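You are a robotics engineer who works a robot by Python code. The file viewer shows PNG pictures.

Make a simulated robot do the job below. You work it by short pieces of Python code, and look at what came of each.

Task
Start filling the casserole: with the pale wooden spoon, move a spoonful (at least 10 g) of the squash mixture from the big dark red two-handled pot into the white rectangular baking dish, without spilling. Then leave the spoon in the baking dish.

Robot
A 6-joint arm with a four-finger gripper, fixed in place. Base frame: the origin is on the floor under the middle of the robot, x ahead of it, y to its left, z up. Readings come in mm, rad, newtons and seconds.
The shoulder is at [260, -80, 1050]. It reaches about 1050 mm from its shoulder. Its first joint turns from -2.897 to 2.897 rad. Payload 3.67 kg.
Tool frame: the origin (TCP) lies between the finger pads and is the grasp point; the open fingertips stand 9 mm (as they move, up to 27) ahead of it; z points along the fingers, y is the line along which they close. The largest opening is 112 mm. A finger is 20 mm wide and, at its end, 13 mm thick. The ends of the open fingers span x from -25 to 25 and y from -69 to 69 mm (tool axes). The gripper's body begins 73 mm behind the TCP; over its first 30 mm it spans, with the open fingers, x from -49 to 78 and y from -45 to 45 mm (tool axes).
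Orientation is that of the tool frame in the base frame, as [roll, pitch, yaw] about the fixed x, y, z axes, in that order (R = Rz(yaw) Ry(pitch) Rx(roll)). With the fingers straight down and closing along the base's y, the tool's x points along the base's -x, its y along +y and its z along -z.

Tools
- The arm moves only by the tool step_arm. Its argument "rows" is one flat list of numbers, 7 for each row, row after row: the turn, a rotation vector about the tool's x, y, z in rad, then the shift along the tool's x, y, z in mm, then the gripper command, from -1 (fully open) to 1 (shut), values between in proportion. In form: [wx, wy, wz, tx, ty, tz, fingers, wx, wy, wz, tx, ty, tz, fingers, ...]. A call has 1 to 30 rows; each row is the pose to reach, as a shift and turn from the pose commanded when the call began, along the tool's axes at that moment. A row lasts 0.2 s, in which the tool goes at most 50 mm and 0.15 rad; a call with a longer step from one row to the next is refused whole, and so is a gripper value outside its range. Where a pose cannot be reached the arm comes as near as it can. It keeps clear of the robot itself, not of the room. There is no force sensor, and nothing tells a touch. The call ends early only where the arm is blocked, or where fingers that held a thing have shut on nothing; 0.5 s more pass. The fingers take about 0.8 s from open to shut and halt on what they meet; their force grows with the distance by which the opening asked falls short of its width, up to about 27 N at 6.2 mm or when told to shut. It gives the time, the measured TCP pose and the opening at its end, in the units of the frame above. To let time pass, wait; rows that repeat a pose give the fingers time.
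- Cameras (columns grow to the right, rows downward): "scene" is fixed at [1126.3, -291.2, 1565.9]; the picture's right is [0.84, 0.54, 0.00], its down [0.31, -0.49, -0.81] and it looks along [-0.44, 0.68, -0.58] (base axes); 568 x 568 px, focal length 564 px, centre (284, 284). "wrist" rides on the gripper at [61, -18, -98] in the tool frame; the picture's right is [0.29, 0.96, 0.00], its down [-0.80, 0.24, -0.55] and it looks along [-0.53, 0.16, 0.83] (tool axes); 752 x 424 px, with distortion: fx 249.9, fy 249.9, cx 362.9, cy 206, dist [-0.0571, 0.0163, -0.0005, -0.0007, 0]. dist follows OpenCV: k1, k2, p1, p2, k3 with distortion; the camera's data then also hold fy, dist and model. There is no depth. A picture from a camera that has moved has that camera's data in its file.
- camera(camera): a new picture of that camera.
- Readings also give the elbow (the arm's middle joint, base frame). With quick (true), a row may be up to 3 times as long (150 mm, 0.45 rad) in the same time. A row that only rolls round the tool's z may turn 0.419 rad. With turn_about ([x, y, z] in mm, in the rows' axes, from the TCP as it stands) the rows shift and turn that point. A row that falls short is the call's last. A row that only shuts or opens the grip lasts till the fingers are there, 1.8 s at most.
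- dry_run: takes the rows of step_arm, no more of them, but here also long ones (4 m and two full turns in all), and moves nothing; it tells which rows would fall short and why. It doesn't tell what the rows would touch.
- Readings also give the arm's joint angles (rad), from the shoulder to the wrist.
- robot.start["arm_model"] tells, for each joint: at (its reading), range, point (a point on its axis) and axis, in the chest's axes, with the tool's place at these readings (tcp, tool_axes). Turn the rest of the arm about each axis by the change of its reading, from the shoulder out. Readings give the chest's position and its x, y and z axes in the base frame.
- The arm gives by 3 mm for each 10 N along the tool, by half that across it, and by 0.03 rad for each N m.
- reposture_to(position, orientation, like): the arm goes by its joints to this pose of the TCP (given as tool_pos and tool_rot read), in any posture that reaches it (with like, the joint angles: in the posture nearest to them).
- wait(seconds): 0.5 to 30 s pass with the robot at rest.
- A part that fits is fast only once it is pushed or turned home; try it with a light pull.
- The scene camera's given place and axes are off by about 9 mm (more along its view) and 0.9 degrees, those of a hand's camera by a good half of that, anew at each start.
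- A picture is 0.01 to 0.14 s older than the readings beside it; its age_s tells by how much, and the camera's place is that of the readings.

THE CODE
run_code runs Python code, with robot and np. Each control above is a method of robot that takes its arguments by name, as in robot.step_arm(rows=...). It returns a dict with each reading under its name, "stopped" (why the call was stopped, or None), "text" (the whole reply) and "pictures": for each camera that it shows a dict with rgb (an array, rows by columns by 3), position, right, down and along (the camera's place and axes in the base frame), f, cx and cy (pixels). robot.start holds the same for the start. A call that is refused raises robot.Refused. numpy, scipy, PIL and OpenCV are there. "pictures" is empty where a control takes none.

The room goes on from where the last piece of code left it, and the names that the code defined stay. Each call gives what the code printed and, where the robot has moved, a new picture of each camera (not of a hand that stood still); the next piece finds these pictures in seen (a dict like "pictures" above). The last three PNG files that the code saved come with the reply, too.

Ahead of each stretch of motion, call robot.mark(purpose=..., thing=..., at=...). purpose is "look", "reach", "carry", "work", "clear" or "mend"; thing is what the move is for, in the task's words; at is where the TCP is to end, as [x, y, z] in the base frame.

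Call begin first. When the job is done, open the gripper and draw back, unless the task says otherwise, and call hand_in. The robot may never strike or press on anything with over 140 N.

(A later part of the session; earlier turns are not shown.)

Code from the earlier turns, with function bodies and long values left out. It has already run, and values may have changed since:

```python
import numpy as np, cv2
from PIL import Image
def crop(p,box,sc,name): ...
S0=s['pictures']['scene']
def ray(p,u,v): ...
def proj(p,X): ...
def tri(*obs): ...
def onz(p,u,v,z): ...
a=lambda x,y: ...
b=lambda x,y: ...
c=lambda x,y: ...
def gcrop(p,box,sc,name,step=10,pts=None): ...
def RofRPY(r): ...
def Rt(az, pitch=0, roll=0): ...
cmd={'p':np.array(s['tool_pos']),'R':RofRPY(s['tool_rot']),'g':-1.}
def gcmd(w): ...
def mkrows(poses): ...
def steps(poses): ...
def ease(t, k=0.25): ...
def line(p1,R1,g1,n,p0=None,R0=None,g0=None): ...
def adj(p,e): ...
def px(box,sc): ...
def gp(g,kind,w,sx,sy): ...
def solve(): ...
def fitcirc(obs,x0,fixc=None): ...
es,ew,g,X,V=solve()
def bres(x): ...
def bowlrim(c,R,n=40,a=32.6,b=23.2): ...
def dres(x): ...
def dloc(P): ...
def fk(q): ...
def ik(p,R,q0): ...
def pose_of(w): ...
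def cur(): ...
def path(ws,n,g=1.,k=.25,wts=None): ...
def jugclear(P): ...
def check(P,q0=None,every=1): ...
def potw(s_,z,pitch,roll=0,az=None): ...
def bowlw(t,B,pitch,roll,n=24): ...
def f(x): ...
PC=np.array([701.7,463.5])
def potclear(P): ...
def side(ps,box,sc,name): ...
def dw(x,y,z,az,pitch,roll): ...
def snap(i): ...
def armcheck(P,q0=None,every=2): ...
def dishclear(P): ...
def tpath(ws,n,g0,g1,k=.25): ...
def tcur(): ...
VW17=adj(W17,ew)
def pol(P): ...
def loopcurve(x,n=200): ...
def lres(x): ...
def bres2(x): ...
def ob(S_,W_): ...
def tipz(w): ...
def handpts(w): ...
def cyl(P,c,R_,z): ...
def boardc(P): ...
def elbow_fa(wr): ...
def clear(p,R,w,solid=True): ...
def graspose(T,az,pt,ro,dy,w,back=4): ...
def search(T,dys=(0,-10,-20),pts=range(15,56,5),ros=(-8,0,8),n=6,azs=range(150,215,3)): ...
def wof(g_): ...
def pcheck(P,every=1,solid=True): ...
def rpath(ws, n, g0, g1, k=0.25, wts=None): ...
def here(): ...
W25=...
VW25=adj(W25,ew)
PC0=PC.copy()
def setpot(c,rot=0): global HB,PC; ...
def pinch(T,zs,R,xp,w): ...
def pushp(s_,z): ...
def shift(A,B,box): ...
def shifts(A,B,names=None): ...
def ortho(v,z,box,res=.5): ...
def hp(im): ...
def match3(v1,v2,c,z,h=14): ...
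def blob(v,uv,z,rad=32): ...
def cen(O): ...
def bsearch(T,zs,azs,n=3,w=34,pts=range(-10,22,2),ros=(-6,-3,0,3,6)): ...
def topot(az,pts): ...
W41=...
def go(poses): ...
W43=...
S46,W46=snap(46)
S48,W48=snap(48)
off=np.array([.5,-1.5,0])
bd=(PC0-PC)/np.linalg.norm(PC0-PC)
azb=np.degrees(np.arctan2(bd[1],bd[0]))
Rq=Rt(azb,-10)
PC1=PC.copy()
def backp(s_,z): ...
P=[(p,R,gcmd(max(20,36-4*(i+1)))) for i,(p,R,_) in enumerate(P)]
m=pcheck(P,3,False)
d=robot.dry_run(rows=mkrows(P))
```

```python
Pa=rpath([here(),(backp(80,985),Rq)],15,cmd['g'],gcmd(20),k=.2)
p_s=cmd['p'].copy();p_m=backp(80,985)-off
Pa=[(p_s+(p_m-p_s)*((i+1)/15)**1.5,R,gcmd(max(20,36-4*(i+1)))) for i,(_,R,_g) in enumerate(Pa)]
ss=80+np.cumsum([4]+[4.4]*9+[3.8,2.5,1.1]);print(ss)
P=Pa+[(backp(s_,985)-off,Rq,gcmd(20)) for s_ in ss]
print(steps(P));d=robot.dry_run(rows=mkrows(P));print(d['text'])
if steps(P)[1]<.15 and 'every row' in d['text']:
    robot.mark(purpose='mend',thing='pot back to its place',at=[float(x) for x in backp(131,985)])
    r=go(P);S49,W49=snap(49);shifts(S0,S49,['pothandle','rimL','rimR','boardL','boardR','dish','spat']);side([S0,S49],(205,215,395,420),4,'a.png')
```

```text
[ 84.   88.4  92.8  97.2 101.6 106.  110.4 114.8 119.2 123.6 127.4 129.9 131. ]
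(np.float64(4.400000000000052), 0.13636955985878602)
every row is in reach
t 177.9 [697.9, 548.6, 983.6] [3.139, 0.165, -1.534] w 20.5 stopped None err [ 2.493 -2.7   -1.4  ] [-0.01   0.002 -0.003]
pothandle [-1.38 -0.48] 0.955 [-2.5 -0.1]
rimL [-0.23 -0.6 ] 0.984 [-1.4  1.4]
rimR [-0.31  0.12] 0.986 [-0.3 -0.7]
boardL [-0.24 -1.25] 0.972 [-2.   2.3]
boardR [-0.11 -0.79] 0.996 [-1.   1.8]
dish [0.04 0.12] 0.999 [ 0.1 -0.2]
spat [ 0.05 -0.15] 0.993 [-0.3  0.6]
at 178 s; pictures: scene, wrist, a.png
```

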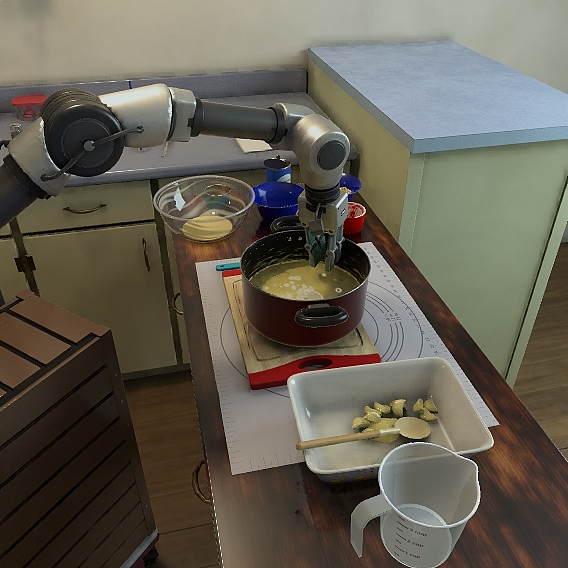

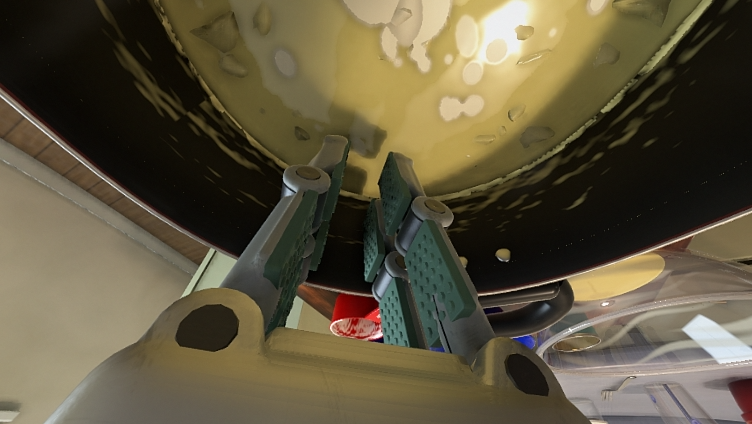

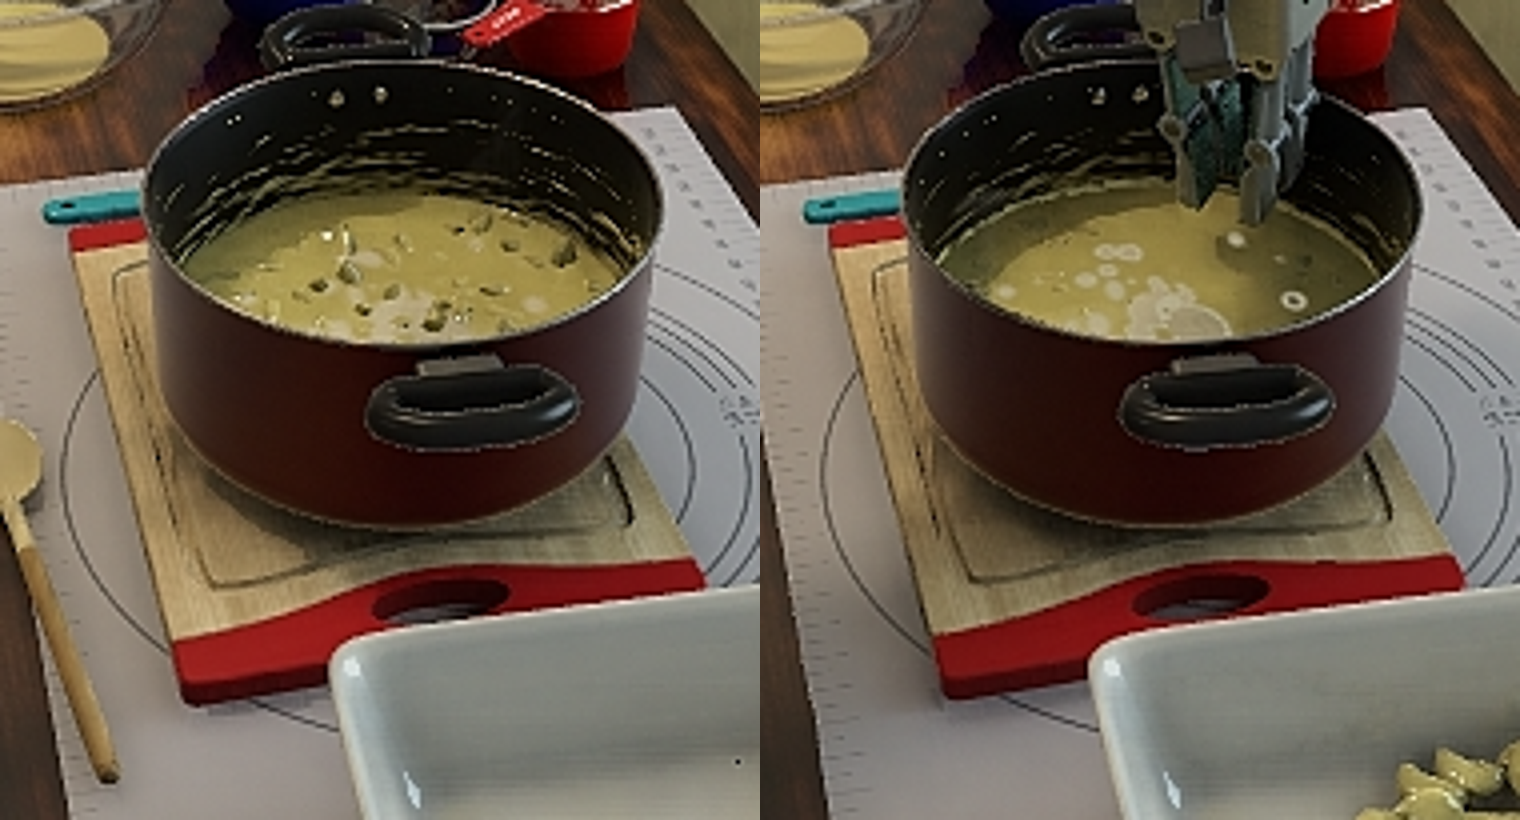

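```python
setpot(PC0)
P=rpath([here(),([697,525,1020],Rt(91,-8)),([690,485,1080],Rt(86,-4)),([630,280,1160],Rt(60,0))],13,cmd['g'],-1.)
P=[(p,R,float(np.interp(i,[2,11],[cmd['g'],-1]))) for i,(p,R,_) in enumerate(P)]
m=pcheck(P,2,False);d=robot.dry_run(rows=mkrows(P));print(d['text'])
robot.mark(purpose='clear',thing='pot',at=[630,280,1160])
r=go(P);S50,W50=snap(50)
gcrop(S50,(280,340,500,490),5,'a.png',step=20)
```

```text
0 [696. 547. 989.] [-1.02  0.89  0.    0.93  0.1   1.18 -0.62] {'pot': 3, 'handle': 36, 'board': 75, 'bowls': 177, 'reach': 59}
2 [ 697.  522. 1025.] [-1.01  0.83  0.    0.96  0.08  1.24 -0.59] {'pot': 28, 'handle': 52, 'board': 112, 'bowls': 210, 'reach': 63}
4 [ 690.  483. 1082.] [-1.    0.73  0.    0.99  0.03  1.36 -0.5 ] {'pot': 76, 'handle': 91, 'board': 170, 'bowls': 262, 'reach': 67}
6 [ 677.  431. 1118.] [-0.98  0.59  0.    1.14  0.02  1.37 -0.4 ] {'pot': 93, 'handle': 133, 'board': 208, 'bowls': 280, 'reach': 91}
8 [ 659.  369. 1146.] [-0.96  0.44  0.    1.33  0.    1.36 -0.29] {'pot': 118, 'handle': 183, 'board': 241, 'bowls': 306, 'reach': 127}
10 [ 638.  305. 1159.] [-0.92  0.29  0.    1.52 -0.    1.33 -0.18] {'pot': 141, 'handle': 234, 'board': 261, 'bowls': 332, 'reach': 171}
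12 [ 630.  280. 1160.] [-0.9   0.23  0.    1.59  0.    1.32 -0.14] {'pot': 153, 'handle': 253, 'board': 267, 'bowls': 342, 'reach': 189}
min {'pot': 3.4, 'handle': 36.3, 'board': 75.3, 'bowls': 177.3, 'reach': 59.3} steps [37.778  0.078]
every row is in reach
t 182.7 [631.4, 282.0, 1159.7] [-3.14, -0.005, -2.094] w 111.8 stopped None err [ 1.9  0.5 -0.3] [-0.005  0.001  0.   ]
at 183 s; pictures: scene, wrist, a.png
```

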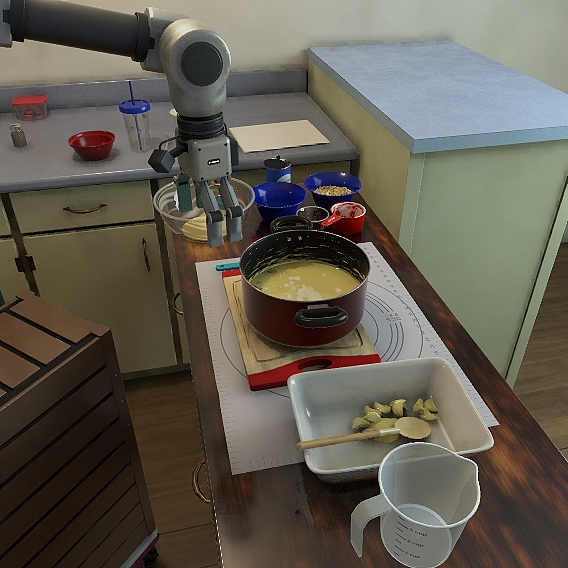

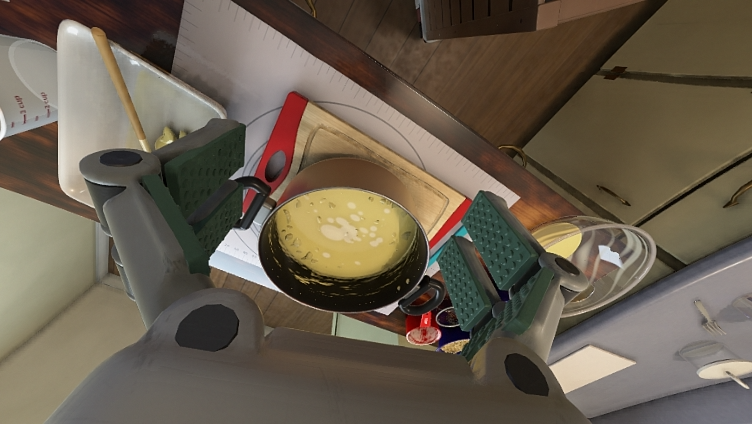

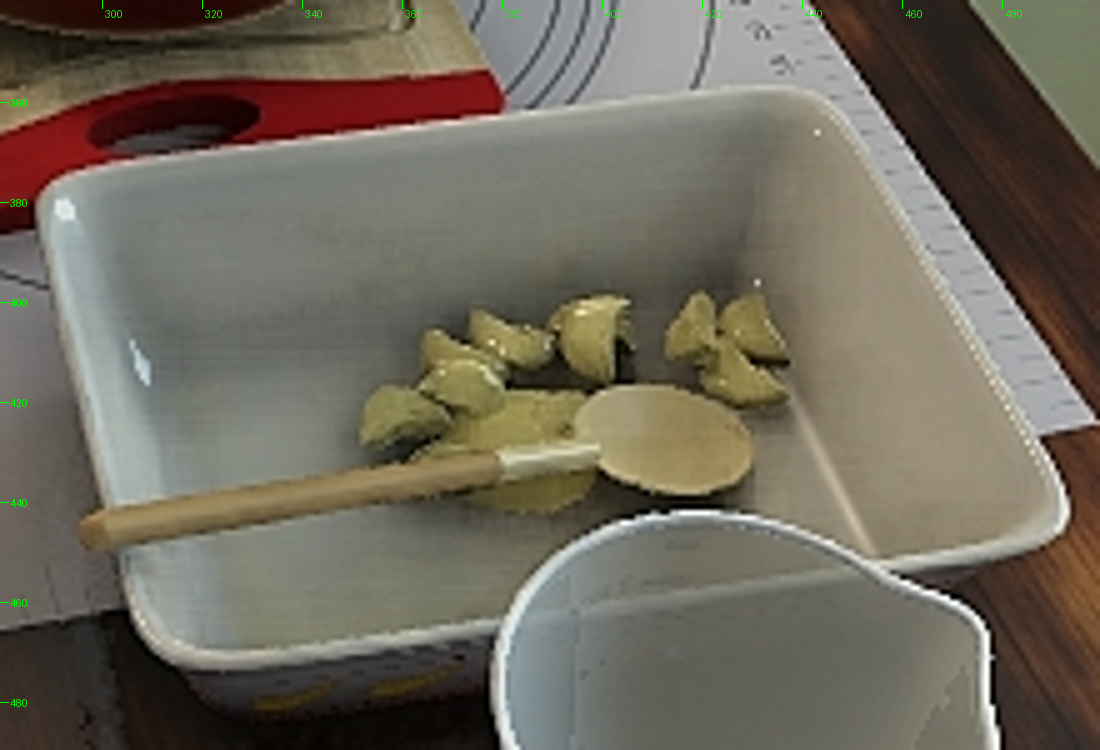

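Request:
hand_in()

```text
Handed in.
```

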